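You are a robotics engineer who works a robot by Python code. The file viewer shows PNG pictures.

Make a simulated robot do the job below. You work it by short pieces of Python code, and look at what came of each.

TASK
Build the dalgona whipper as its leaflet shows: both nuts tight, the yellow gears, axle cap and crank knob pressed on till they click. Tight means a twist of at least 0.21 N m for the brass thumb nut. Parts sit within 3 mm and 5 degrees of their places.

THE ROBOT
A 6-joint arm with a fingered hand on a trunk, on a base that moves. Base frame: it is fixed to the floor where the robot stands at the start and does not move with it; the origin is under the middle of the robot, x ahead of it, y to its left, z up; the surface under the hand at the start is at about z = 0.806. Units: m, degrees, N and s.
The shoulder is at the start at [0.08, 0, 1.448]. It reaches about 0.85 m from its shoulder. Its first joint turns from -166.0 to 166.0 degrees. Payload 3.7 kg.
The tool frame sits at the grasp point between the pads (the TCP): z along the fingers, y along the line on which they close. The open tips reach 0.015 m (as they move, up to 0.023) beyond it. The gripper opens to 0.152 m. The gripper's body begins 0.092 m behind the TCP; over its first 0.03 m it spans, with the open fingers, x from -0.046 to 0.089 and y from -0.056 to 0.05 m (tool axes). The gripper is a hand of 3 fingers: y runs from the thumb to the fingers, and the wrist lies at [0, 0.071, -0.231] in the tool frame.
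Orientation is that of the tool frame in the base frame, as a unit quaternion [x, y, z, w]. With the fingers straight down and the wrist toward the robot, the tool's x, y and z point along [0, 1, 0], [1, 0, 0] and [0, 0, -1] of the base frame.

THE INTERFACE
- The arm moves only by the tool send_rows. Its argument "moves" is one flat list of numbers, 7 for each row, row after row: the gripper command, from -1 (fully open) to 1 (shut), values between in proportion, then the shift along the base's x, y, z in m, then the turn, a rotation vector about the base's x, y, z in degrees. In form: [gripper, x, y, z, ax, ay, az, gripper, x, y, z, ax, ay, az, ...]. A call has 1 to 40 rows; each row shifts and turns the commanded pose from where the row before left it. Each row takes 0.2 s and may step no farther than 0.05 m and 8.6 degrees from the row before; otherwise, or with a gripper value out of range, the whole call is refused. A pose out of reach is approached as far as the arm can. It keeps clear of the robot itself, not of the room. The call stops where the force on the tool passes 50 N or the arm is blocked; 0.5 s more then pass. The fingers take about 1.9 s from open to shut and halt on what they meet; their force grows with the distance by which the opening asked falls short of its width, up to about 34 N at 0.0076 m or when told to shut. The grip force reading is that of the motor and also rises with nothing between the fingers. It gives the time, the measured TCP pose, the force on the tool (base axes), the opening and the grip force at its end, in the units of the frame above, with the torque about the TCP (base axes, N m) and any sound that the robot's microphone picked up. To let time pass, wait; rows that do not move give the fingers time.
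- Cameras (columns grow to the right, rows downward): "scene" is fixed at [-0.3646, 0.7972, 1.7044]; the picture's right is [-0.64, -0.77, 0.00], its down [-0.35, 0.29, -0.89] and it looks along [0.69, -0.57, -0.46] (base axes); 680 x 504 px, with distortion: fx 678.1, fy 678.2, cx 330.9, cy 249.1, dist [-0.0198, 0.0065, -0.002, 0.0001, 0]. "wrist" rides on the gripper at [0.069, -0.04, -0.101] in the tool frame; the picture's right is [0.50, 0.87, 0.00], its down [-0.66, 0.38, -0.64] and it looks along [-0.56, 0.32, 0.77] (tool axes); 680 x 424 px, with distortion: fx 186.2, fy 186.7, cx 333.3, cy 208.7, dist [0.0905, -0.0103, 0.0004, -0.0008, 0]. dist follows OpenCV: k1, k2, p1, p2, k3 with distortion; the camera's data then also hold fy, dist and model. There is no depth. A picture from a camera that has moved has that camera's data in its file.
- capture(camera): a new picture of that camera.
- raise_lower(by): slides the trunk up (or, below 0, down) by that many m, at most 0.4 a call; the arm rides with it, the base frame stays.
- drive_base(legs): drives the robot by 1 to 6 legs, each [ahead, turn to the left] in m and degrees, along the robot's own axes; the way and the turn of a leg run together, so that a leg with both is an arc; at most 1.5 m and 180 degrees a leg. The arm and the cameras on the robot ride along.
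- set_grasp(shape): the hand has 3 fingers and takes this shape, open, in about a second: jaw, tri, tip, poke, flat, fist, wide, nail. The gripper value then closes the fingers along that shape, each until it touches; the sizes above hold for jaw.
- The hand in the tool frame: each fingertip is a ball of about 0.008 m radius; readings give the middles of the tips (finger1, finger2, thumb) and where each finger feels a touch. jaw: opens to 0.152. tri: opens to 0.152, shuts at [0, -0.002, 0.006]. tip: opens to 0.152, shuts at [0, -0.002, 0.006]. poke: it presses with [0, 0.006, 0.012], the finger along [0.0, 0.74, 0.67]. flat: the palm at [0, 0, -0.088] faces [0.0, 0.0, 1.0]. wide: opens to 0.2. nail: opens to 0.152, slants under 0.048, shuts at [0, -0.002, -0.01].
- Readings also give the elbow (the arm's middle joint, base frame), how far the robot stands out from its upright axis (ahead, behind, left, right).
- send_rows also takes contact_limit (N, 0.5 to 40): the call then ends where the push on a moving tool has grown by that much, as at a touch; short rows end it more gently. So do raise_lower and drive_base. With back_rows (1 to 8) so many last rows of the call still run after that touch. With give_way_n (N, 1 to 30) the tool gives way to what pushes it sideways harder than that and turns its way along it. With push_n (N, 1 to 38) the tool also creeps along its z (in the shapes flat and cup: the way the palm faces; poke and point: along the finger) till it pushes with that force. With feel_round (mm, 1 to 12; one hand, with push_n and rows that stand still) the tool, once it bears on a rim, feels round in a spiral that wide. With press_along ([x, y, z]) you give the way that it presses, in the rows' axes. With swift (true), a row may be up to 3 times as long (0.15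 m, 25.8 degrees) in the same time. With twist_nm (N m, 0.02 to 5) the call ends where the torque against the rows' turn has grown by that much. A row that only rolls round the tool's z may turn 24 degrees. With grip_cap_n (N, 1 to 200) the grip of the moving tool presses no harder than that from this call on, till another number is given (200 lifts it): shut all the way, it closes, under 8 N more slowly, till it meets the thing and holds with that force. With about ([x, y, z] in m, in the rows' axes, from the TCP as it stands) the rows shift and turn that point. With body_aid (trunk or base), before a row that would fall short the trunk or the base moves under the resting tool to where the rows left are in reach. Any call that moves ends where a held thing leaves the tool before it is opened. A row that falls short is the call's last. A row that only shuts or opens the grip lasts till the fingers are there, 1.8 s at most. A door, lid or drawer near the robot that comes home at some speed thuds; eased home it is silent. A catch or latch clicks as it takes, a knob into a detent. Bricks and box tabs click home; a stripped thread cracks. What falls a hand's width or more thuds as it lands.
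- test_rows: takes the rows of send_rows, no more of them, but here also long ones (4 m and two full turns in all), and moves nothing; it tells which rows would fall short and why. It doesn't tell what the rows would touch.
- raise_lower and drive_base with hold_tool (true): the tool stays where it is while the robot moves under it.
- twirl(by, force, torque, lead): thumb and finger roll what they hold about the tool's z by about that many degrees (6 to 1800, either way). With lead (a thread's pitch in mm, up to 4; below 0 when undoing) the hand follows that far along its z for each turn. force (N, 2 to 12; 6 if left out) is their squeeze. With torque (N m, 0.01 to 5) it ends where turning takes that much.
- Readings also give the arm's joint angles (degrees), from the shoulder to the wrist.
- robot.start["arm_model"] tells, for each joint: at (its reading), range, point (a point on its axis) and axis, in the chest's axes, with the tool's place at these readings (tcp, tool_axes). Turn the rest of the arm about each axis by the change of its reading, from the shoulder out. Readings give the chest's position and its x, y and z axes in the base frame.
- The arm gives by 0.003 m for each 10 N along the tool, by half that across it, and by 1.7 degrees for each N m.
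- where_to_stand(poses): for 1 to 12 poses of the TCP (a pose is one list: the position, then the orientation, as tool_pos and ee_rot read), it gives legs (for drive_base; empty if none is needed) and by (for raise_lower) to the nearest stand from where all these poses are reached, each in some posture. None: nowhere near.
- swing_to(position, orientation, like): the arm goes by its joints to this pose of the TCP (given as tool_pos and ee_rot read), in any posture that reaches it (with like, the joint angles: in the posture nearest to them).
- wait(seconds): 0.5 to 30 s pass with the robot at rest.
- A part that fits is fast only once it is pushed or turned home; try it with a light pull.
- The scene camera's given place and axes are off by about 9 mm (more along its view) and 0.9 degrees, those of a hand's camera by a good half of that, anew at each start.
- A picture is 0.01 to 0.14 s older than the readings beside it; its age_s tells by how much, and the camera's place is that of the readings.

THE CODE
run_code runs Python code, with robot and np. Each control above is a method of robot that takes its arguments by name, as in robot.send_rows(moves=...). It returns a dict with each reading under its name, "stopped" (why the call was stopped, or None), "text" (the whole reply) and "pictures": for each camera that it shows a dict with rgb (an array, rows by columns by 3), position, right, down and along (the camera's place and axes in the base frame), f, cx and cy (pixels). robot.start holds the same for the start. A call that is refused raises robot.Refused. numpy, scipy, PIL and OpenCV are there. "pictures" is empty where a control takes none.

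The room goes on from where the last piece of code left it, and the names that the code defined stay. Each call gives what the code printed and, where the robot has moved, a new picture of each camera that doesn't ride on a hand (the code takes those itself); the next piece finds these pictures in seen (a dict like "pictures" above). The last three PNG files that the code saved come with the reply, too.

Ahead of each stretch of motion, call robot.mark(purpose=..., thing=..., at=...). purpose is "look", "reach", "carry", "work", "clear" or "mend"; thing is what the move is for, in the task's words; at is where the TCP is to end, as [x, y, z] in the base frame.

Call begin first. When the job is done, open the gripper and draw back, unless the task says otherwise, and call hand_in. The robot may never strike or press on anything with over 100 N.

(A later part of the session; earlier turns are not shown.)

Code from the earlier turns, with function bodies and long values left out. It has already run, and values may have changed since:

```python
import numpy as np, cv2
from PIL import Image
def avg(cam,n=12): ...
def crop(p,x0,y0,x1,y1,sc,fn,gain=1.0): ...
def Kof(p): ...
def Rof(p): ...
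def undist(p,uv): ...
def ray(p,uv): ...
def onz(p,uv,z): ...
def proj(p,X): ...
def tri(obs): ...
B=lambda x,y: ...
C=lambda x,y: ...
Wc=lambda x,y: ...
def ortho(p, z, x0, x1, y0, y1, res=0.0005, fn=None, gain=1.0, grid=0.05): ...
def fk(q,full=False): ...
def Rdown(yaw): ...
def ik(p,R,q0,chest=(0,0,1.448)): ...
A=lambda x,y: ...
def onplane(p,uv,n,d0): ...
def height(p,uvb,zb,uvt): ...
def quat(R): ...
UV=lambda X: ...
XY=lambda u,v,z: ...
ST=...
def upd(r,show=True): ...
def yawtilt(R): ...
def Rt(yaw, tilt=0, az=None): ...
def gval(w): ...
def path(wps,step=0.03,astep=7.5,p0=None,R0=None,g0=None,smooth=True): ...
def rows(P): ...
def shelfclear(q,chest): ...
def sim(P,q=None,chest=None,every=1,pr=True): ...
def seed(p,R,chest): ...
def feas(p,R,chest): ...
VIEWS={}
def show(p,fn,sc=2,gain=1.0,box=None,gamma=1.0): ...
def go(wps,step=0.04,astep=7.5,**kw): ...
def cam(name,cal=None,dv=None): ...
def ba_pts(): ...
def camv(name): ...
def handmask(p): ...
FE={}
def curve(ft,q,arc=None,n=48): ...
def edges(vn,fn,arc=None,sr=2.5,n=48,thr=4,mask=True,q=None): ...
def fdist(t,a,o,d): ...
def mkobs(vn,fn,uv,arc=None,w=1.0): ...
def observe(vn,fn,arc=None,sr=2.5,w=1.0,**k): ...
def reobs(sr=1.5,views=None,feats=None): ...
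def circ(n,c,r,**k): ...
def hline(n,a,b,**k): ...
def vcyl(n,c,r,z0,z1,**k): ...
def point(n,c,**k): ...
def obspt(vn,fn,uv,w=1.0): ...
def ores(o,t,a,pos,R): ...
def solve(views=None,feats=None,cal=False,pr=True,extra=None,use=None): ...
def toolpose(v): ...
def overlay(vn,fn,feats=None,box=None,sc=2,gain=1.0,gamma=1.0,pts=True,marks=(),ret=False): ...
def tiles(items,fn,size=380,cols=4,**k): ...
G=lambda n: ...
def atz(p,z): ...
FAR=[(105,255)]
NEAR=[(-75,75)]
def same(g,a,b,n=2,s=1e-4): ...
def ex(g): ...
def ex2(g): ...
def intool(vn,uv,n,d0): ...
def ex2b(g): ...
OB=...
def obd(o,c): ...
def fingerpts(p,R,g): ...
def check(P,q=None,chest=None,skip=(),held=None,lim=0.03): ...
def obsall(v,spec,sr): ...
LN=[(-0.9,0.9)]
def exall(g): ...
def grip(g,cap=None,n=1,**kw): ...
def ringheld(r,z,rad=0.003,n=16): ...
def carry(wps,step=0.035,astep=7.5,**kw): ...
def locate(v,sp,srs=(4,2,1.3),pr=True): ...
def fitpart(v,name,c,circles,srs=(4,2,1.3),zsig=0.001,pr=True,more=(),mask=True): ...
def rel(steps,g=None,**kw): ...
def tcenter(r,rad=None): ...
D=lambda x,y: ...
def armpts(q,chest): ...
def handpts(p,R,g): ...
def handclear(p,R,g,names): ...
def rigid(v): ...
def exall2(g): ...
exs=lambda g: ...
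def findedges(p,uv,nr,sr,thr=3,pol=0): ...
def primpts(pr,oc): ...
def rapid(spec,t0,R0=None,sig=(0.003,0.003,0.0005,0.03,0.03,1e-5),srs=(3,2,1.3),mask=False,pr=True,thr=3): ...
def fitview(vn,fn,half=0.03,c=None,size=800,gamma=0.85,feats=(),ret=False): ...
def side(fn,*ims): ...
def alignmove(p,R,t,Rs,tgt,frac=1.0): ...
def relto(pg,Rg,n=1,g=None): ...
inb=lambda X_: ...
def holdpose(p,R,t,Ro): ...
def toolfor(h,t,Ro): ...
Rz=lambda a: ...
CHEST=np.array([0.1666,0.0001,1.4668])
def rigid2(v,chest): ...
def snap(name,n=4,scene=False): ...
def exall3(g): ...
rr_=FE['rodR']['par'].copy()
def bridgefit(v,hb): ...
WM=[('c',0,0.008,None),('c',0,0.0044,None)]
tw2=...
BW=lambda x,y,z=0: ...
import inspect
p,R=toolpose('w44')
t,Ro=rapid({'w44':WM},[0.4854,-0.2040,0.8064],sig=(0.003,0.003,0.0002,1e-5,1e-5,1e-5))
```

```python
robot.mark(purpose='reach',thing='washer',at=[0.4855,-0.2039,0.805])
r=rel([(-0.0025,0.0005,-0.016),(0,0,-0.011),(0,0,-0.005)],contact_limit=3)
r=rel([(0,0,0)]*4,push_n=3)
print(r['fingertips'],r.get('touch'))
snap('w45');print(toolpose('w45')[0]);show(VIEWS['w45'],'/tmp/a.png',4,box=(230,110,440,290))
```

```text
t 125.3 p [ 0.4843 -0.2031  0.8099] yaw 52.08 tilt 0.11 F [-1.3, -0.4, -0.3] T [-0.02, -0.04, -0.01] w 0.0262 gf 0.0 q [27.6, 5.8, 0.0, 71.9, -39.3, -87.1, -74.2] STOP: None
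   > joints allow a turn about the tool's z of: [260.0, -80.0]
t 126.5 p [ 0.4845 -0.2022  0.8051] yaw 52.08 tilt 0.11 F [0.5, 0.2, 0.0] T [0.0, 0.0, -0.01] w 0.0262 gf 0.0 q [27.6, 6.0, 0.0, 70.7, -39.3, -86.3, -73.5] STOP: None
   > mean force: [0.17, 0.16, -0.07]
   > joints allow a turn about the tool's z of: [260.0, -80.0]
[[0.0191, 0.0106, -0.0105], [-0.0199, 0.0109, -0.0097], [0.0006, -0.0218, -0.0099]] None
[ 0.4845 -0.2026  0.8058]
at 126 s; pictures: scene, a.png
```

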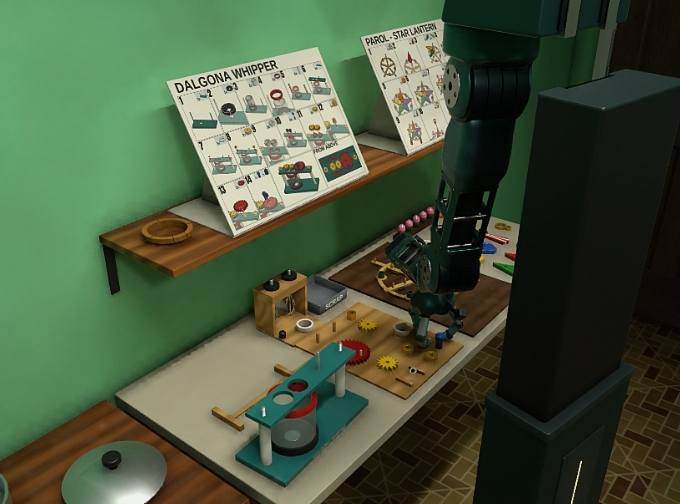

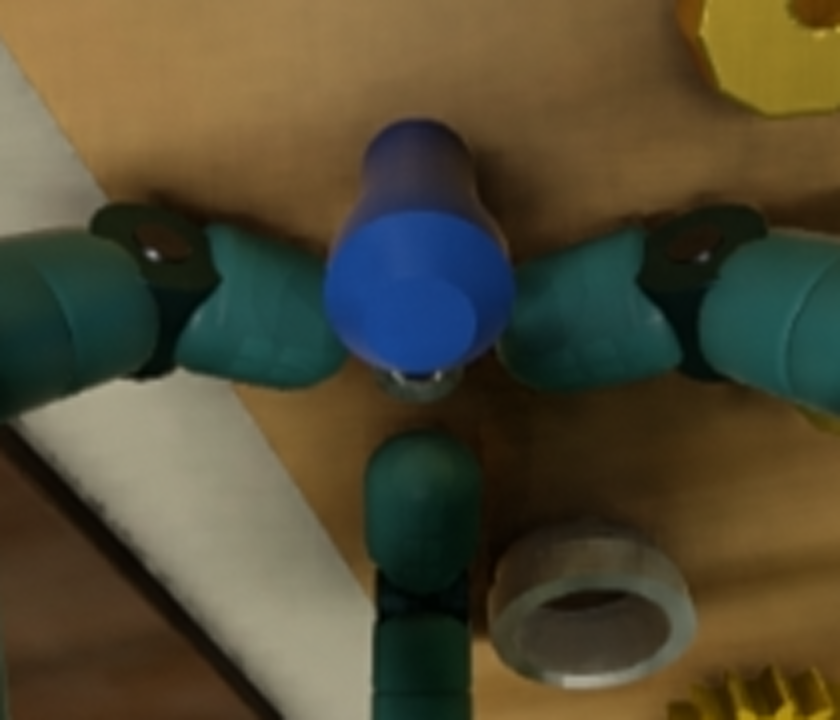

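```python
r=rel([(0.001,-0.0013,0)]+[(0,0,0)]*5,push_n=3)
print(r['fingertips'],r.get('touch'))
snap('w45');print(toolpose('w45')[0]);show(VIEWS['w45'],'/tmp/a.png',4,box=(230,110,440,290))
```

```text
t 127.8 p [ 0.4859 -0.2041  0.8041] yaw 52.08 tilt 0.11 F [-0.5, 0.7, 3.2] T [-0.04, 0.03, 0.01] w 0.0264 gf 0.1 q [27.7, 6.6, 0.0, 69.4, -39.4, -85.7, -73.1] STOP: None
   > mean force: [-0.16, 0.06, 2.01]
   > touch: [[0.0184, 0.0113, -0.002], [-0.0191, 0.0107, -0.0016], [0.0007, -0.0221, -0.0022]]
   > joints allow a turn about the tool's z of: [260.0, -80.0]
[[0.0191, 0.0106, -0.0105], [-0.0199, 0.0109, -0.0097], [0.0006, -0.0218, -0.0099]] [[0.0184, 0.0113, -0.002], [-0.0191, 0.0107, -0.0016], [0.0007, -0.0221, -0.0022]]
[ 0.4862 -0.2043  0.804 ]
at 128 s; pictures: scene, a.png
```

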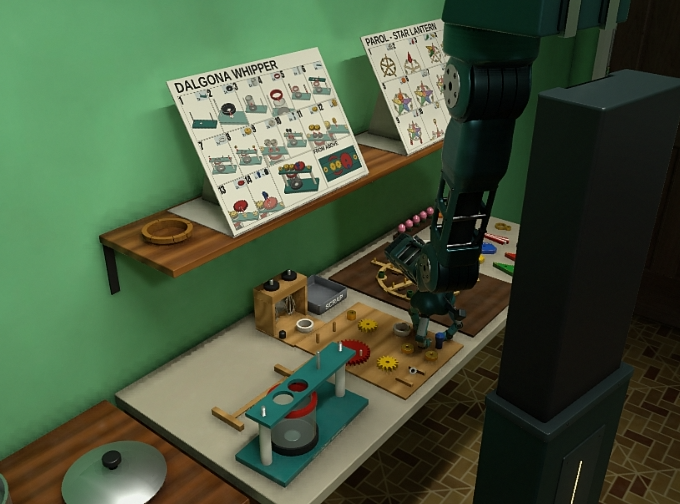

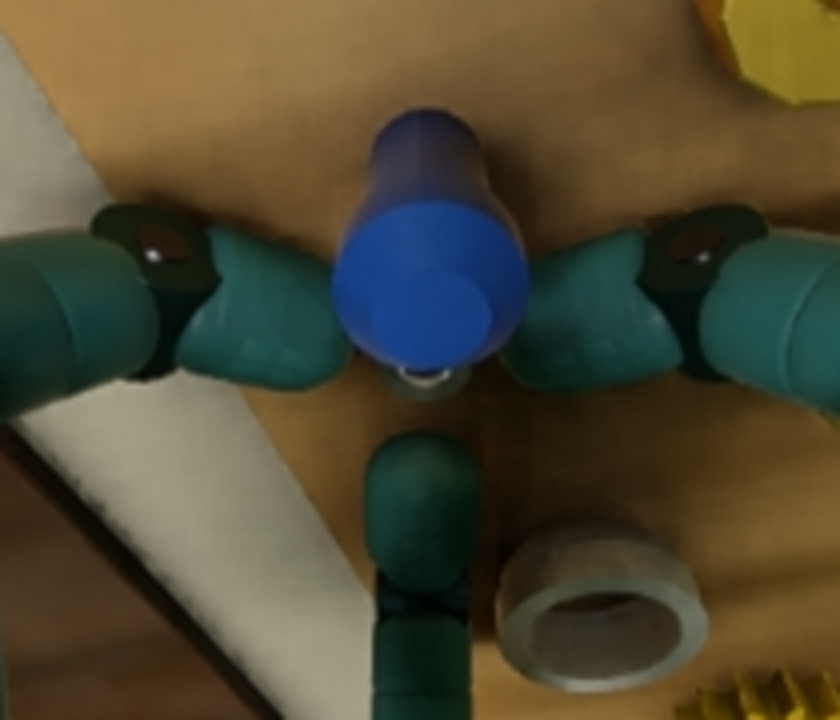

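```python
r=grip(1.0,cap=5,n=2,push_n=3)
snap('w46');print(toolpose('w46')[0]);show(VIEWS['w46'],'/tmp/a.png',4,box=(230,110,440,290))
```

```text
t 128.7 p [ 0.4855 -0.2039  0.8043] yaw 52.08 tilt 0.11 F [-0.1, -0.1, 5.3] T [-0.01, 0.03, 0.02] w 0.0105 gf 3.0 q [27.7, 6.5, 0.0, 69.6, -39.4, -85.7, -73.2] STOP: None
   > mean force: [-0.01, 0.17, 2.44]
   > touch: [[0.0092, 0.003, -0.002], [-0.0089, 0.0043, -0.0016], [0.0014, -0.0095, -0.0027]]
   > joints allow a turn about the tool's z of: [260.0, -80.0]
   tips [[0.0117, 0.0072, -0.0104], [-0.0116, 0.0069, -0.0105], [-0.0003, -0.0126, -0.009]]
[ 0.486  -0.2042  0.8043]
at 129 s; pictures: scene, a.png
```

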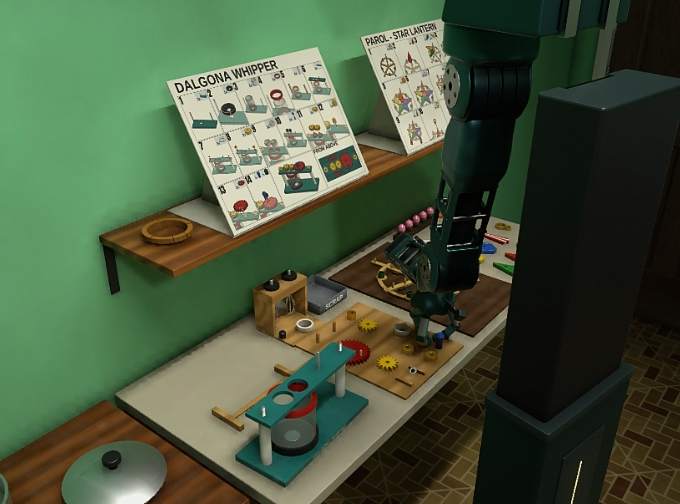

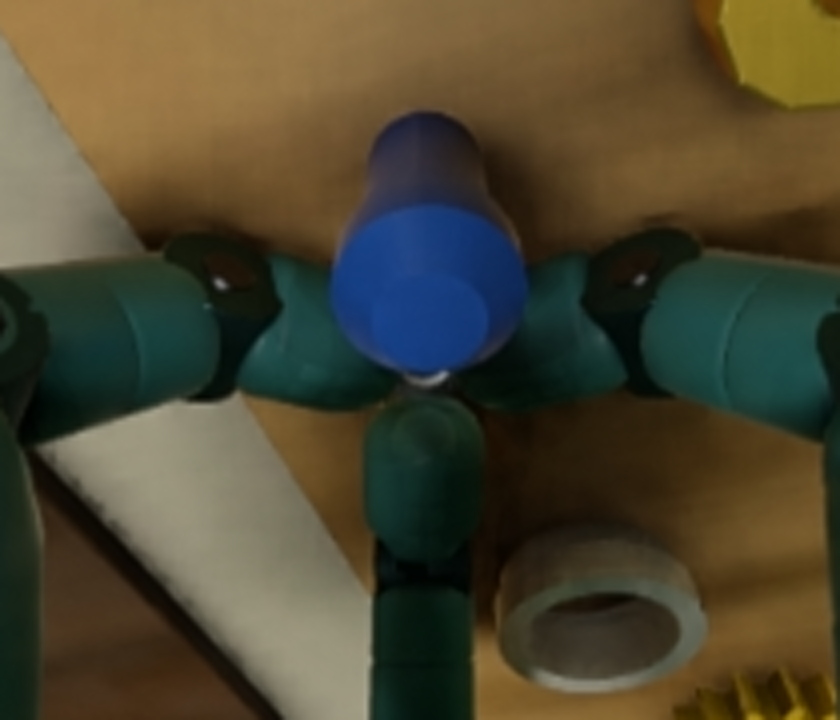

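```python
robot.mark(purpose='carry',thing='washer',at=[0.4631,0.0857,0.945])
r=rel([(0,0,0.008)]*4+[(0,0,0.016)],g=1.0)
print(r['fingertips'])
snap('w47');print(toolpose('w47')[0]);show(VIEWS['w47'],'/tmp/a.png',6,box=(263,140,403,260),gamma=0.7)
```

```text
t 130.2 p [ 0.4843 -0.2042  0.8513] yaw 52.08 tilt 0.11 F [-0.7, 0.8, 0.2] T [0.0, -0.05, 0.05] w 0.0113 gf 4.8 q [27.8, 3.9, 0.0, 83.4, -39.4, -94.4, -80.4] STOP: None
   > touch: [[0.0079, 0.0022, -0.0033], [-0.0076, 0.0032, -0.0029], [0.002, -0.0076, -0.0031]]
   > joints allow a turn about the tool's z of: [40.0, -80.0]
[[0.0124, 0.0073, -0.0113], [-0.0107, 0.0066, -0.0101], [-0.0003, -0.0126, -0.009]]
[ 0.4846 -0.204   0.8509]
at 130 s; pictures: scene, a.png
```

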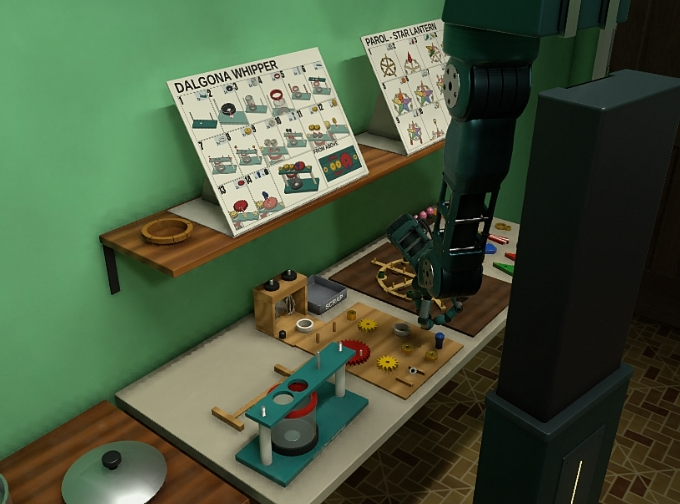

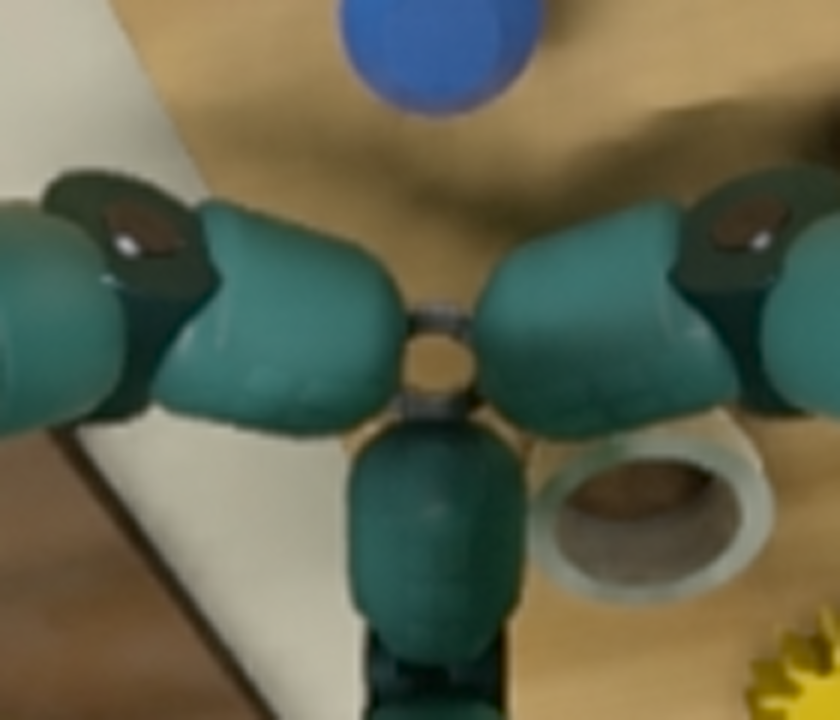

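```python
print(tcenter(r))
p,R=toolpose('w47')
c=tcenter(r); t0=p+R@np.array([c[0],c[1],-0.0038])
t,Ro=rapid({'w47':[('c',0,0.0044,[(-50,50),(140,220)]),('c',0,0.008,[(-20,20)])]},t0,sig=(0.001,0.001,0.0002,1e-5,1e-5,1e-5),srs=(1.5,1.2))
print(R.T@(t-p))
fitview('w47','/tmp/a.png',0.012,gamma=0.6)
for psi in (120,130,140):
    P=path([((0.478,-0.07,0.95),Rt(100),1.0),((rr_[0],rr_[1],0.956),Rt(psi),1.0),((rr_[0],rr_[1],0.922),Rt(psi),1.0)],0.035)
    check(P,chest=CHEST)
print(OB)
```

```text
[-0.      0.0003  0.0081]
fit [ 0.4844 -0.2045  0.8546] axis [ 0. -0.  1.] yaw -0.00 sd [0.16 0.18 0.2  0.01 0.01 0.01] [('w47', 'c', 19, 0.38), ('w47', 'c', 6, 0.42)]
[-0.0002 -0.0006 -0.0038]
rows 13 joint margin (np.float64(3.2), 12, 'j6') end q [ -39.  -11.  114.  -41. -106.  -92.]
   {'br0/finger': (-0.0165, 13), 'br1/finger': (-0.0165, 13), 'spR/finger': (-0.009, 13), 'br2/finger': (-0.0047, 13), 'rodR/finger': (-0.0042, 13), 'br3/finger': (0.0123, 13), 'knob/finger': (0.0126, 0), 'br4/finger': (0.0293, 13)}
rows 13 joint margin (np.float64(9.6), 12, 'j6') end q [ -39.  -13.  116.  -41. -100.  -99.]
   {'br0/finger': (-0.0165, 13), 'br1/finger': (-0.0165, 13), 'spR/finger': (-0.009, 13), 'br2/finger': (-0.0067, 13), 'rodR/finger': (-0.0042, 13), 'br3/finger': (0.009, 13), 'knob/finger': (0.0126, 0), 'axle/finger': (0.0253, 13), 'br4/finger': (0.0257, 13)}
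rows 14 joint margin (np.float64(16.0), 12, 'j6') end q [ -39.  -15.  118.  -39.  -93. -107.]
   {'br0/finger': (-0.0165, 14), 'br1/finger': (-0.0165, 14), 'spR/finger': (-0.009, 14), 'br2/finger': (-0.007, 14), 'rodR/finger': (-0.0042, 14), 'br3/finger': (0.0066, 14), 'knob/finger': (0.0126, 0), 'axle/finger': (0.0171, 14), 'br4/finger': (0.0225, 14)}
{'rodL': ('c', np.float64(0.4035970094337458), np.float64(0.3078401702802898), 0.004, 0.943), 'rodR': ('c', np.float64(0.4630722284658012), np.float64(0.08587205851174887), 0.004, 0.943), 'knob': ('c', np.float64(0.45160657527902637), np.float64(-0.19860762371873686), 0.0095, 0.843), 'base': ('b', 0.4, 0.527, -0.035, 0.245, 0.816), 'rack': ('b', 0.7215, 0.782, -0.202, -0.082, 0.912), 'wh1': ('c', 0.7578, 0.0385, 0.018, 0.921), 'wh2': ('c', 0.7684, -0.0194, 0.018, 0.921), 'wh1s': ('c', 0.7578, 0.0385, 0.003, 0.935), 'wh2s': ('c', 0.7684, -0.0194, 0.003, 0.935), 'table': ('b', 0.346, 0.84, -1.02, 0.27, 0.8), 'scrap': ('b', 0.69, 0.81, -0.33, -0.215, 0.83), 'holder': ('c', np.float64(0.4231752298376254), np.float64(0.23546129886214534), 0.049, 0.832), 'cap': ('c', 0.7126, 0.046, 0.0075, 0.821), 'glass': ('c', np.float64(0.4231282900377606), np.float64(0.2346679821903118), 0.046, 0.912), 'peg1': ('c', np.float64(0.6426985867271793), np.float64(-0.002263841148278274), 0.004, 0.832), 'spL': ('c', np.float64(0.4035970094337458), np.float64(0.3078401702802898), 0.01, 0.9165), 'peg2': ('c', np.float64(0.6542756248014409), np.float64(-0.06113350887237058), 0.004, 0.832), 'spR': ('c', np.float64(0.4630722284658012), np.float64(0.08587205851174887), 0.01, 0.9165), 'blkL': ('b', 0.555, 0.645, 0.171, 0.187, 0.8147), 'blkR': ('b', 0.555, 0.645, -0.008, 0.006, 0.8147), 'br0': ('c', np.float64(0.4618474993469006), np.float64(0.09058876456062205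), 0.031, 0.924), 'br1': ('c', np.float64(0.45671159037473685), np.float64(0.10991808009505441), 0.031, 0.924), 'br2': ('c', np.float64(0.45157568140257315), np.float64(0.12924739562948676), 0.031, 0.924), 'br3': ('c', np.float64(0.4464397724304094), np.float64(0.1485767111639191), 0.031, 0.924), 'br4': ('c', np.float64(0.4413038634582456), np.float64(0.16790602669835147), 0.031, 0.924), 'br5': ('c', np.float64(0.43616795448608187), np.float64(0.18723534223278382), 0.031, 0.924), 'br6': ('c', np.float64(0.4310320455139181), np.float64(0.20656465776721616), 0.031, 0.924), 'br7': ('c', np.float64(0.42589613654175434), np.float64(0.22589397330164854), 0.031, 0.924), 'br8': ('c', np.float64(0.4207602275695906), np.float64(0.24522328883608088), 0.031, 0.924), 'br9': ('c', np.float64(0.4156243185974268), np.float64(0.2645526043705132), 0.031, 0.924), 'br10': ('c', np.float64(0.4104884096252631), np.float64(0.2838819199049456), 0.031, 0.924), 'br11': ('c', np.float64(0.40535250065309936), np.float64(0.30321123543937795), 0.031, 0.924), 'axle': ('c', np.float64(0.44489899973876024), np.float64(0.1543755058242488), 0.004, 0.962), 'mat': ('b', 0.365, 0.66, -0.33, -0.09, 0.805), 'nut1': ('c', np.float64(0.43292416954689766), np.float64(-0.15277171341810397), 0.0135, 0.818), 'nut2': ('c', np.float64(0.4858810809534628), np.float64(-0.1324882624110798), 0.0135, 0.818), 'bush2': ('c', np.float64(0.5447848414511801), np.float64(-0.1746571677337858), 0.0206, 0.822), 'bush1': ('c', np.float64(0.7020182692799385), np.float64(-0.013244798006984523), 0.0206, 0.822), 'yg1': ('c', np.float64(0.4776755333410954), np.float64(-0.06275811941478805), 0.0245, 0.817), 'yg2': ('c', np.float64(0.6132492032186698), np.float64(-0.13043534742768054), 0.0245, 0.817), 'rg': ('c', np.float64(0.5608455618785969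), np.float64(-0.028732903720971054), 0.045, 0.817)}
at 130 s; pictures: a.png
```

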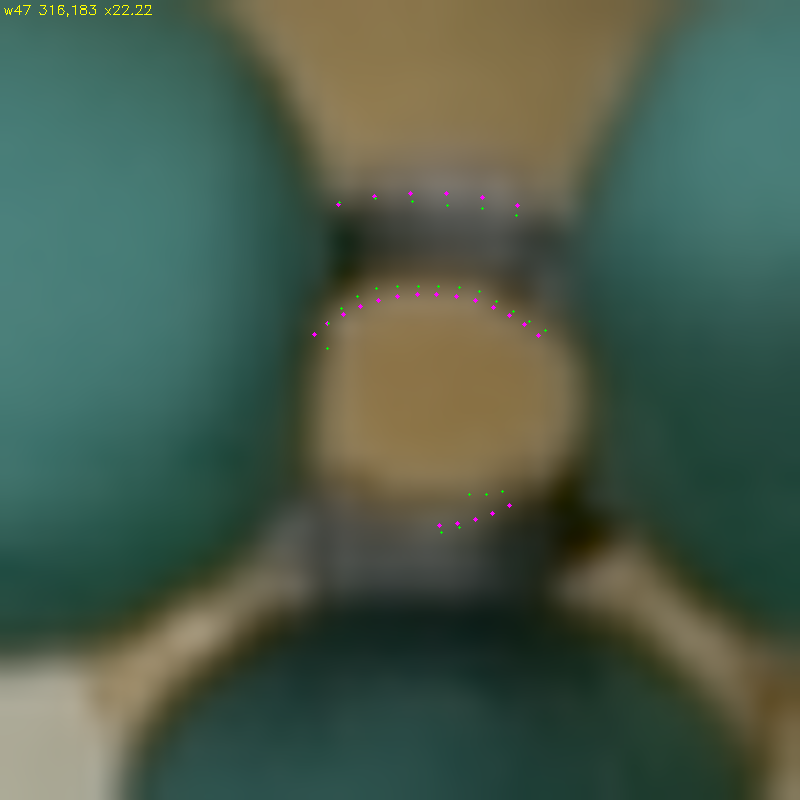

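```python
_fingerpts_jaw=fingerpts
SHAPE=['nail']
def fingerpts(p,R,g):
    if SHAPE[0]!='nail' or g<0.37: return _fingerpts_jaw(p,R,g)
    r=max(0.0135,0.008+0.076*(1-g)/2); ch=np.array([[0.04,-0.10,0.013],[r+0.043,-0.04,0.0125],[r+0.021,-0.014,0.0105],[r,-0.010,0.008]]); L=[]
    for a in (30,150,270):
        d=np.array([np.cos(np.radians(a)),np.sin(np.radians(a)),0])
        for i in range(3):
            for s in (0,1/3,2/3) if i<2 else (0,.5,1):
                c=ch[i]*(1-s)+ch[i+1]*s; L.append((p+R@(d*c[0]+np.array([0,0,c[1]])),c[2]))
    return L
W=[((0.479,-0.08,0.945),Rt(98),1.0),((0.465,0.06,0.958),Rt(128),1.0),((rr_[0],rr_[1],0.949),Rt(130),1.0,0.015)]
check(path(W,0.035),chest=CHEST)
r=carry(W)
snap('w48',scene=True);p,R=locate('w48',{'bF':LN,'bB':LN,'bR':LN,'hA':None,'baseF':LN,'baseR':LN})
overlay('w48','/tmp/a.png',None,None,2)
```

```text
rows 14 joint margin (np.float64(10.8), 14, 'j6') end q [ -39.  -12.  122.  -42. -104. -103.]
   {'rodR/finger': (0.0105, 14), 'knob/finger': (0.0183, 0), 'br0/finger': (0.027, 14), 'br1/finger': (0.027, 14), 'br2/finger': (0.0272, 14), 'axle/finger': (0.0298, 14), 'br3/finger': (0.0299, 14)}
t 133.5 p [0.4638 0.086  0.9469] yaw 129.88 tilt 0.11 F [-0.7, 0.2, -0.2] T [-0.03, 0.02, 0.02] w 0.011 gf 5.2 q [-39.0, -12.0, 0.0, 121.1, -41.5, -103.9, -103.3] STOP: None
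   > touch: [[0.006, 0.0026, -0.0028], [-0.0069, 0.0012, -0.0035], [0.0021, -0.0077, -0.0027]]
   > joints allow a turn about the tool's z of: [10.0, -60.0]
w48 dtool mm [ 0.1 -0.3 -0.1] deg [ 0.05 -0.03  0.04] sd [0.3 0.2 0.2]
   {'bF': (24, 0.57), 'bB': (30, 0.26), 'bR': (38, 0.13), 'hA': (47, 0.17), 'baseF': (19, 0.19), 'baseR': (43, 0.12)}
   tool [0.4646 0.0856 0.9475] yaw 130.01 tilt 0.07 z axis [ 0.0012 -0.     -1.    ]
at 133 s; pictures: scene, a.png
```

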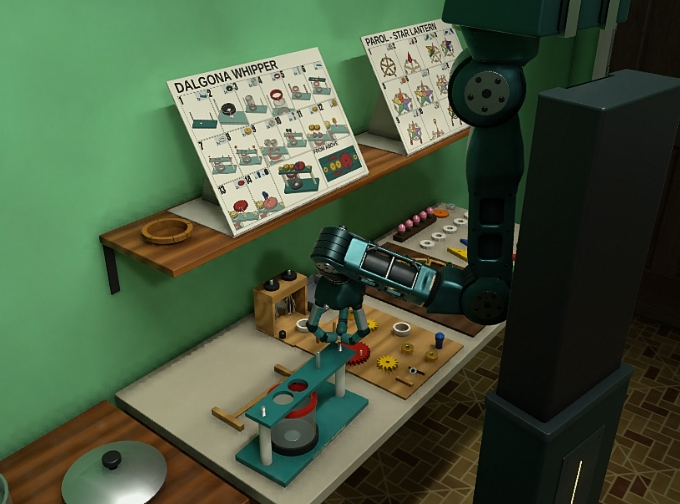

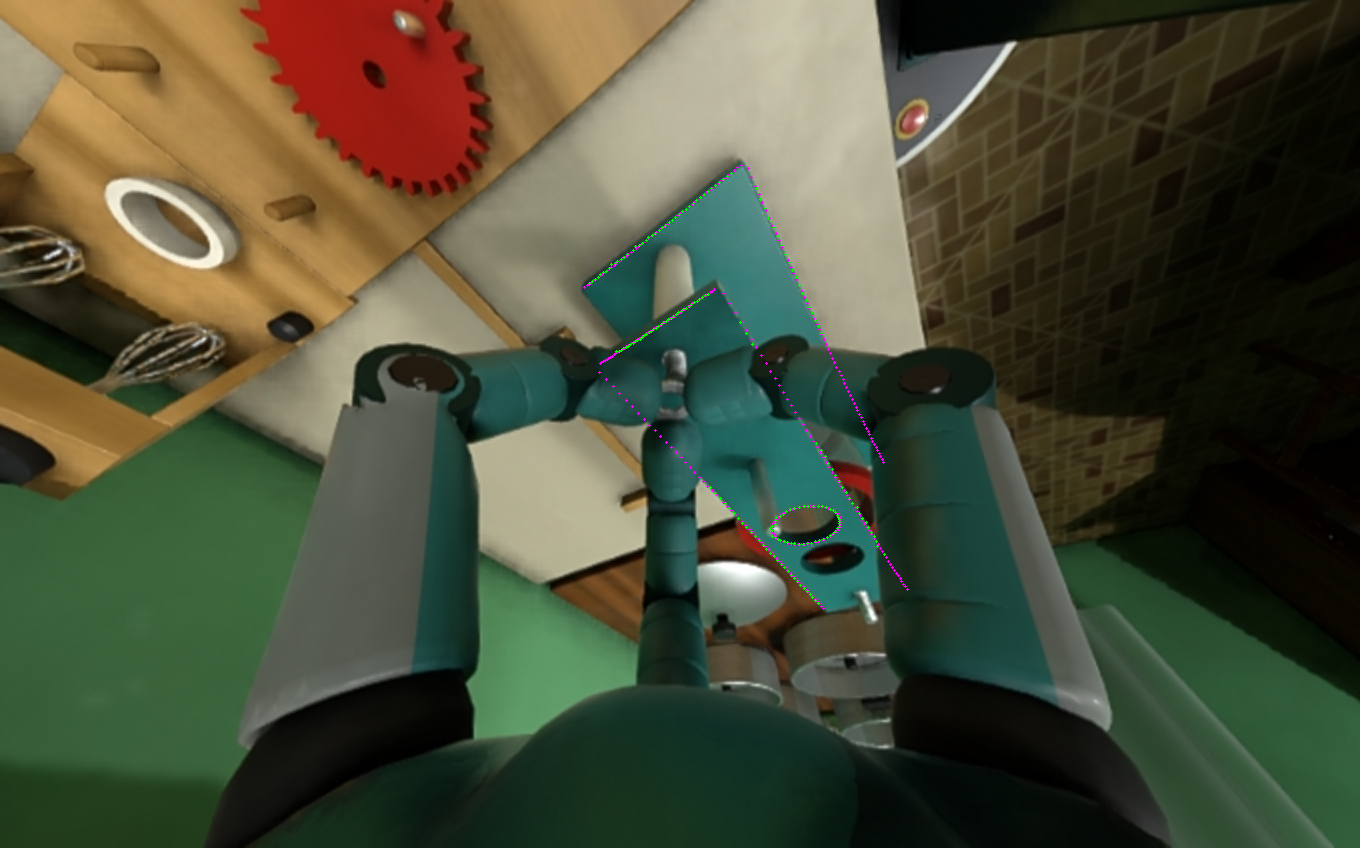

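```python
def drawcirc(vn,fn,circs,box,sc,gamma=0.7,ret=False):
    q=camv(vn);im=overlay(vn,None,[],box,sc,gamma=gamma,ret=True,pts=False);T=lambda uv:tuple(int(round(x)) for x in (uv-box[:2]+0.5)*sc-0.5)
    an=np.radians(np.arange(0,360,10))
    for k in circs:
        c,rad,col=k[:3];Ro=k[3] if len(k)>3 else np.eye(3)
        for uv in proj(q,np.array(c)+(rad*np.c_[np.cos(an),np.sin(an),0*an])@Ro.T): cv2.circle(im,T(uv),1,col,-1)
    if ret: return im
    Image.fromarray(im).save(fn)
MG,GR,YL,CY=(255,0,255),(0,255,0),(255,255,0),(0,255,255)
tw=p+R@np.array([0,0,-0.0038]);print(tw, tw[:2]-np.array(rr_[:2]))
drawcirc('w48','/tmp/a.png',[(tw,0.008,MG),(tw,0.0044,MG),((rr_[0],rr_[1],0.942),0.004,YL),((rr_[0],rr_[1],0.924),0.004,GR)],(310,165,364,219),16)
uv=proj(camv('Sw48'),tw);x,y=int(uv[0]),int(uv[1])
drawcirc('Sw48','/tmp/b.png',[(tw,0.008,MG),((rr_[0],rr_[1],0.942),0.004,YL)],(x-25,y-25,x+25,y+25),16)
```

```text
[0.4646 0.0856 0.9513] [ 0.0015 -0.0001]
at 133 s; pictures: a.png, b.png
```

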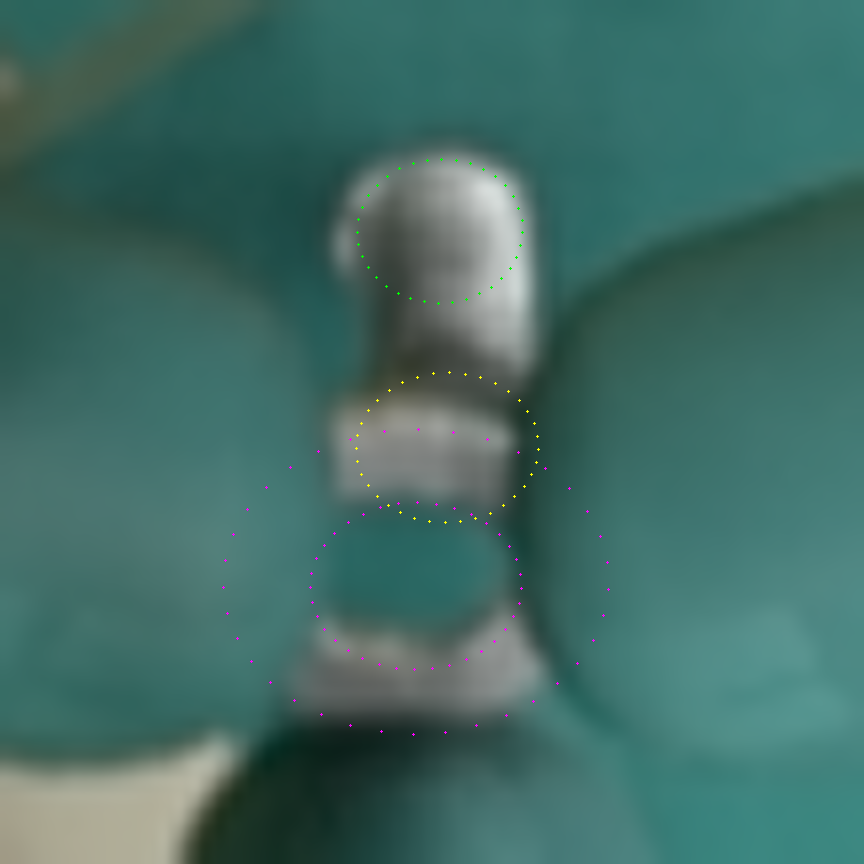

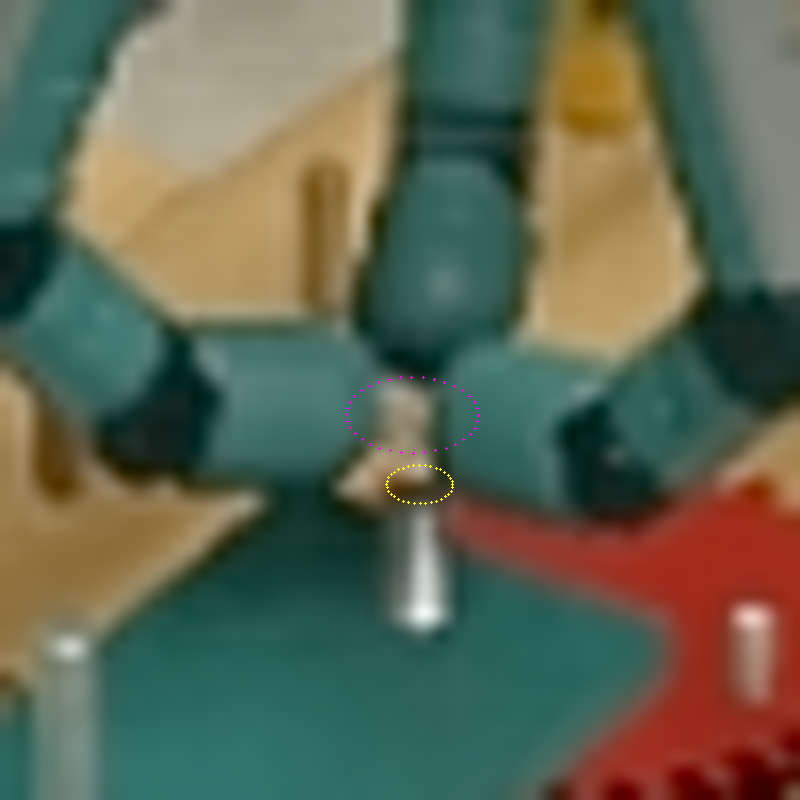

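```python
r=rel([(-0.0015,0.0001,-0.003),(0,0,-0.003),(0,0,-0.003),(0,0,-0.003)],g=1.0,contact_limit=2.0)
snap('w49',scene=True);p,R=locate('w49',{'bF':LN,'bB':LN,'bR':LN,'hA':None,'baseF':LN,'baseR':LN})
tw=p+R@np.array([0,0,-0.003]);print(tw, tw[:2]-np.array(rr_[:2]))
drawcirc('w49','/tmp/a.png',[(tw,0.008,MG),(tw,0.0044,MG),((rr_[0],rr_[1],0.942),0.004,YL),((rr_[0],rr_[1],0.924),0.004,GR)],(310,165,364,219),16)
```

```text
t 135.0 p [0.4617 0.0851 0.9389] yaw 129.88 tilt 0.00 F [-0.2, -0.3, -0.1] T [0.03, 0.02, -0.01] w 0.0107 gf 4.6 q [-39.2, -12.6, 0.0, 119.6, -41.1, -102.4, -101.6] STOP: stopped in row 4: the force on the tool changed by as much as was asked; the commanded pose now lies on the row's line, as far along as the tool got
   > touch: [[0.0065, 0.0017, -0.0027], [-0.0069, 0.0036, -0.0059], [-0.0018, -0.0084, -0.0027]]
   > joints allow a turn about the tool's z of: [20.0, -50.0]
   > stopped in row 4: the force on the tool changed by as much as was asked; the commanded pose now lies on the row's line, as far along as the tool got
w49 dtool mm [-0.2 -0.5 -0.6] deg [ 0.04 -0.    0.05] sd [0.3 0.2 0.2]
   {'bF': (22, 0.72), 'bB': (30, 0.27), 'bR': (30, 0.16), 'hA': (48, 0.22), 'baseF': (19, 0.12), 'baseR': (44, 0.14)}
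   tool [0.4627 0.0851 0.938 ] yaw 130.01 tilt 0.09 z axis [ 0.0005  0.0015 -1.    ]
[0.4626 0.0851 0.941 ] [-0.0004 -0.0006]
at 135 s; pictures: scene, a.png
```

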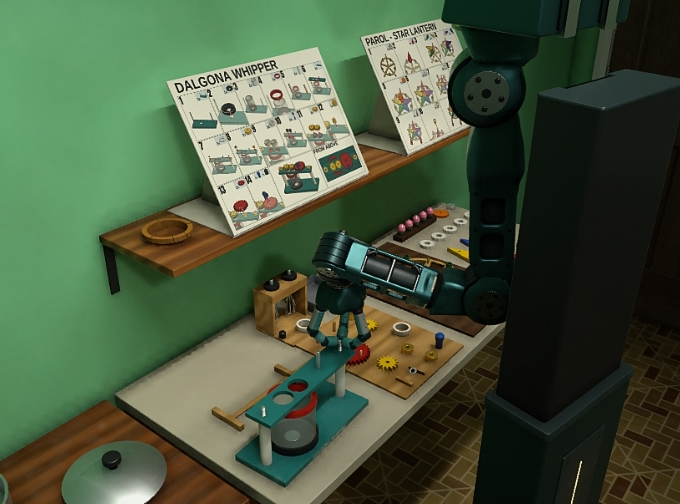

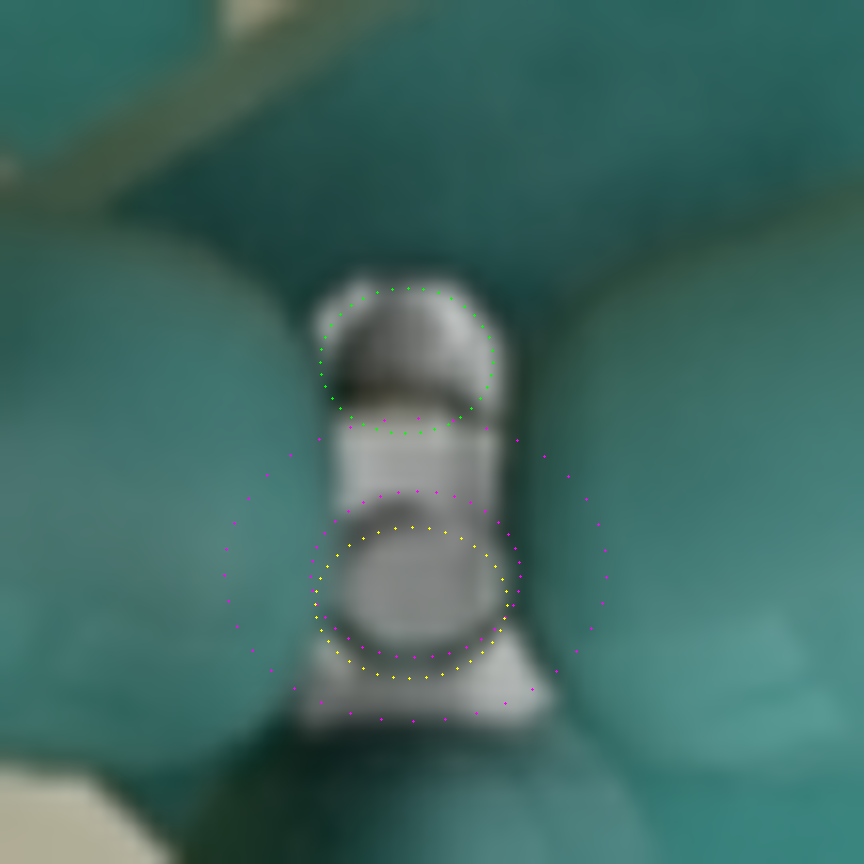

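```python
r=rel([(0.0003,0.0004,-0.003),(0,0,-0.004),(0,0,-0.004),(0,0,-0.003)],g=1.0,contact_limit=3.0)
snap('w50',scene=True);p,R=locate('w50',{'bF':LN,'bB':LN,'bR':LN,'hA':None,'baseF':LN,'baseR':LN})
tw=p+R@np.array([0,0,-0.003]);print(tw, tw[:2]-np.array(rr_[:2]))
drawcirc('w50','/tmp/a.png',[(tw,0.008,MG),(tw,0.0044,MG),((rr_[0],rr_[1],0.942),0.004,YL),((rr_[0],rr_[1],0.924),0.004,GR)],(310,165,364,219),16)
```

```text
t 136.1 p [0.4613 0.0851 0.9236] yaw 129.88 tilt 0.00 F [0.6, 0.6, -0.6] T [0.0, -0.01, -0.04] w 0.0107 gf 5.1 q [-39.4, -12.9, 0.0, 116.7, -40.7, -100.1, -99.4] STOP: None
   > touch: [[0.0068, 0.0038, -0.0032], [-0.0063, 0.0024, -0.0051], [-0.0015, -0.0081, -0.0034]]
   > joints allow a turn about the tool's z of: [20.0, -50.0]
w50 dtool mm [-0.  -0.6 -0.3] deg [0.07 0.03 0.03] sd [0.2 0.1 0.2]
   {'bF': (19, 0.83), 'bB': (32, 0.26), 'bR': (18, 0.15), 'hA': (45, 0.23), 'baseF': (17, 0.14), 'baseR': (44, 0.11)}
   tool [0.4623 0.0857 0.9237] yaw 130.03 tilt 0.12 z axis [-0.0003  0.002  -1.    ]
[0.4623 0.0857 0.9267] [-0.0008  0.0001]
at 136 s; pictures: scene, a.png
```

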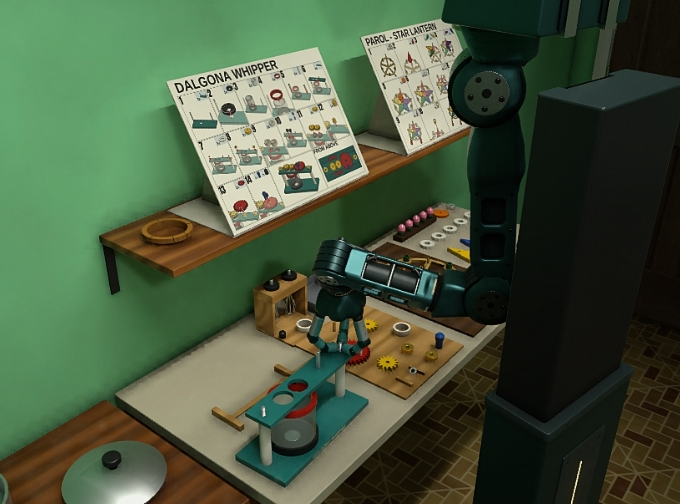

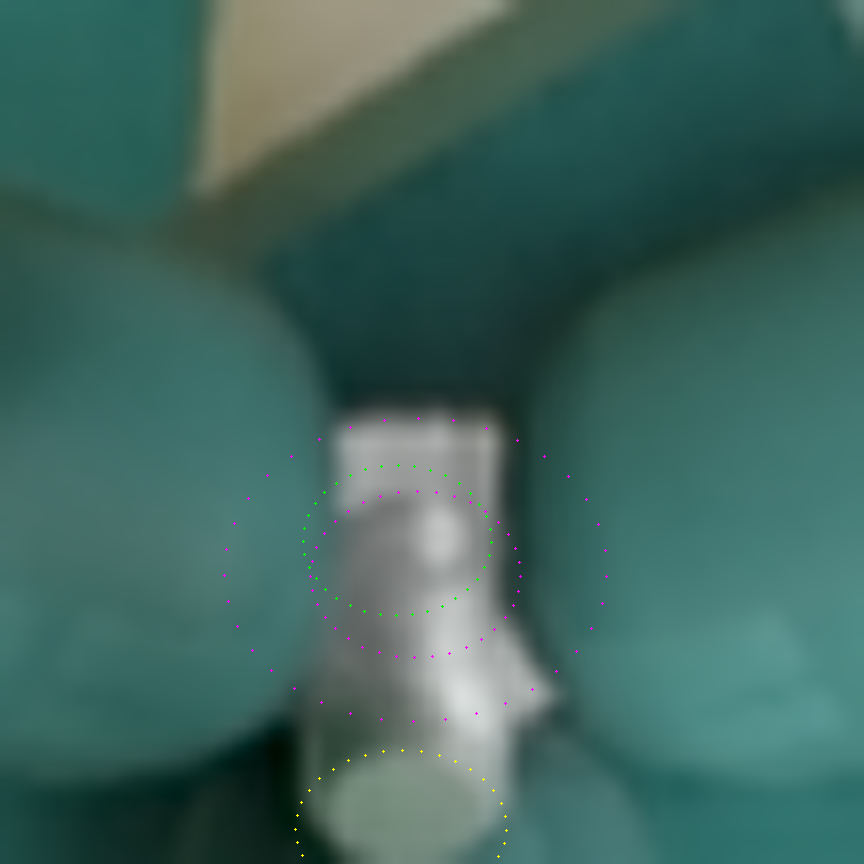

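```python
items=[]
for vn in VIEWS:
    if vn.startswith('S'): continue
    try:
        q=camv(vn)
    except Exception as e: continue
    d=(np.array(tw2)-q['position']); z=d@q['along']
    if z<=0.02: continue
    uv=proj(q,np.array(tw2))
    if 10<uv[0]<670 and 10<uv[1]<414: items.append((round(float(np.linalg.norm(d)),3),vn,uv.round(0)))
items.sort();print(items[:16])
tiles([(v,np.array(tw2),0.045,[]) for _,v,_ in items[:12]],'/tmp/a.png',size=380,cols=4)
```

```text
[(0.145, 'w46', array([668.,  24.])), (0.172, 'w44', array([568.,  23.])), (0.179, 'w47', array([545.,  35.])), (0.279, 'w2', array([333.,  33.])), (0.291, 'w22', array([664.,  51.])), (0.293, 'w29', array([634., 119.])), (0.303, 'w21', array([638.,  50.])), (0.308, 'w28', array([597., 109.])), (0.323, 'w37', array([236., 249.])), (0.354, 'w19', array([572.,  26.]))]
at 136 s; pictures: a.png
```

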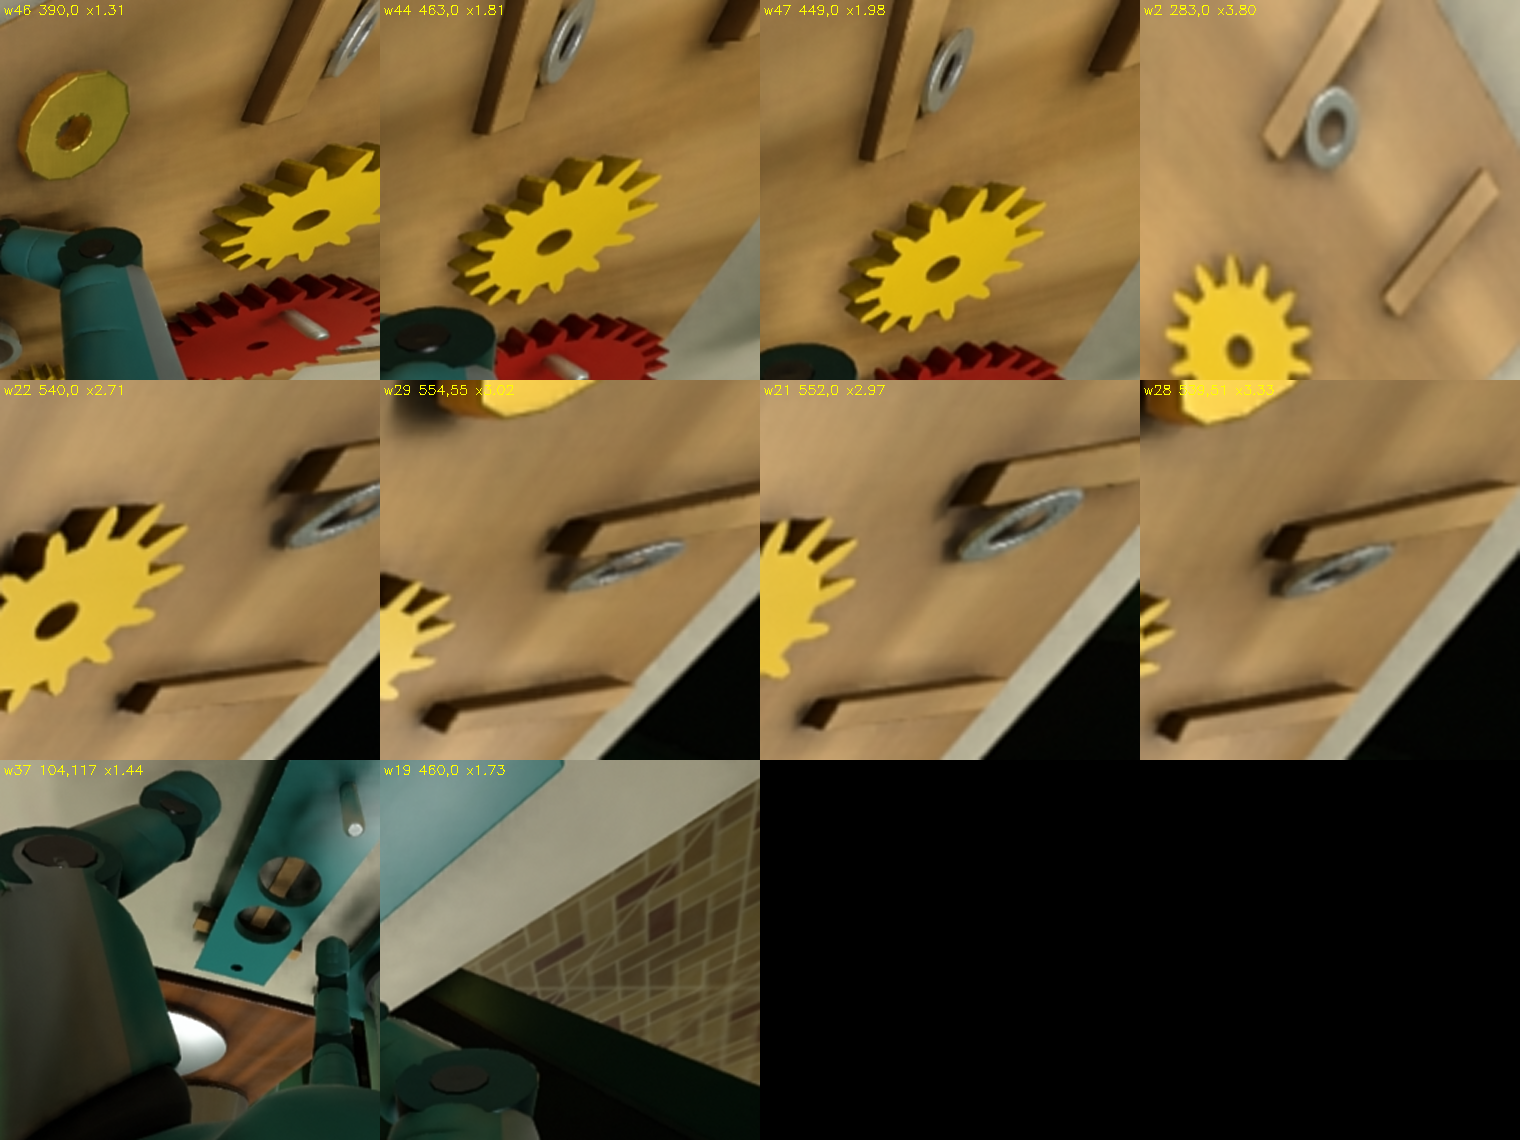

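```python
def ortho(vn,u0,u1,v0,v1,z,s=5000,gamma=0.8):
    q=camv(vn);us=np.arange(u1,u0,-1/s);vs=np.arange(v1,v0,-1/s);V,U=np.meshgrid(vs,us)
    a=np.radians(11.35);P=np.stack([U*np.cos(a)-V*np.sin(a),U*np.sin(a)+V*np.cos(a),0*U+z],-1).reshape(-1,3)
    uv=proj(q,P).reshape(U.shape+(2,)).astype(np.float32)
    im=cv2.remap(VIEWS[vn]['rgb'].astype(np.float32),uv[...,0],uv[...,1],cv2.INTER_CUBIC);im=(255*np.clip(im/255,0,1)**gamma).astype(np.uint8).copy()
    for u in np.arange(np.ceil(u0*100)/100,u1,0.01):
        y=int((u1-u)*s);cv2.line(im,(0,y),(8,y),(255,255,255),1);cv2.putText(im,'%.2f'%u,(10,y+4),0,0.35,(255,255,255),1)
        for v in np.arange(np.ceil(v0*100)/100,v1,0.01): cv2.circle(im,(int((v1-v)*s),y),1,(0,255,255),-1)
    for v in np.arange(np.ceil(v0*100)/100,v1,0.01):
        x=int((v1-v)*s);cv2.putText(im,'%.2f'%v,(x-18,12),0,0.35,(255,255,255),1)
    cv2.putText(im,vn,(45,32),0,0.6,(255,255,0),1)
    return im
print(XY(0.4,-0.168,0.8),UV(tw2))
ims=[ortho(v,0.35,0.49,-0.21,-0.09,0.813,4000) for v in ('w2','w47','w28','w44','w21','Sw44')]
Image.fromarray(np.vstack([np.hstack(ims[:3]),np.hstack(ims[3:])])).save('/tmp/a.png')
```

```text
[ 0.4252 -0.086   0.8   ] [ 0.3995 -0.1681  0.8116]
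at 136 s; pictures: a.png
```

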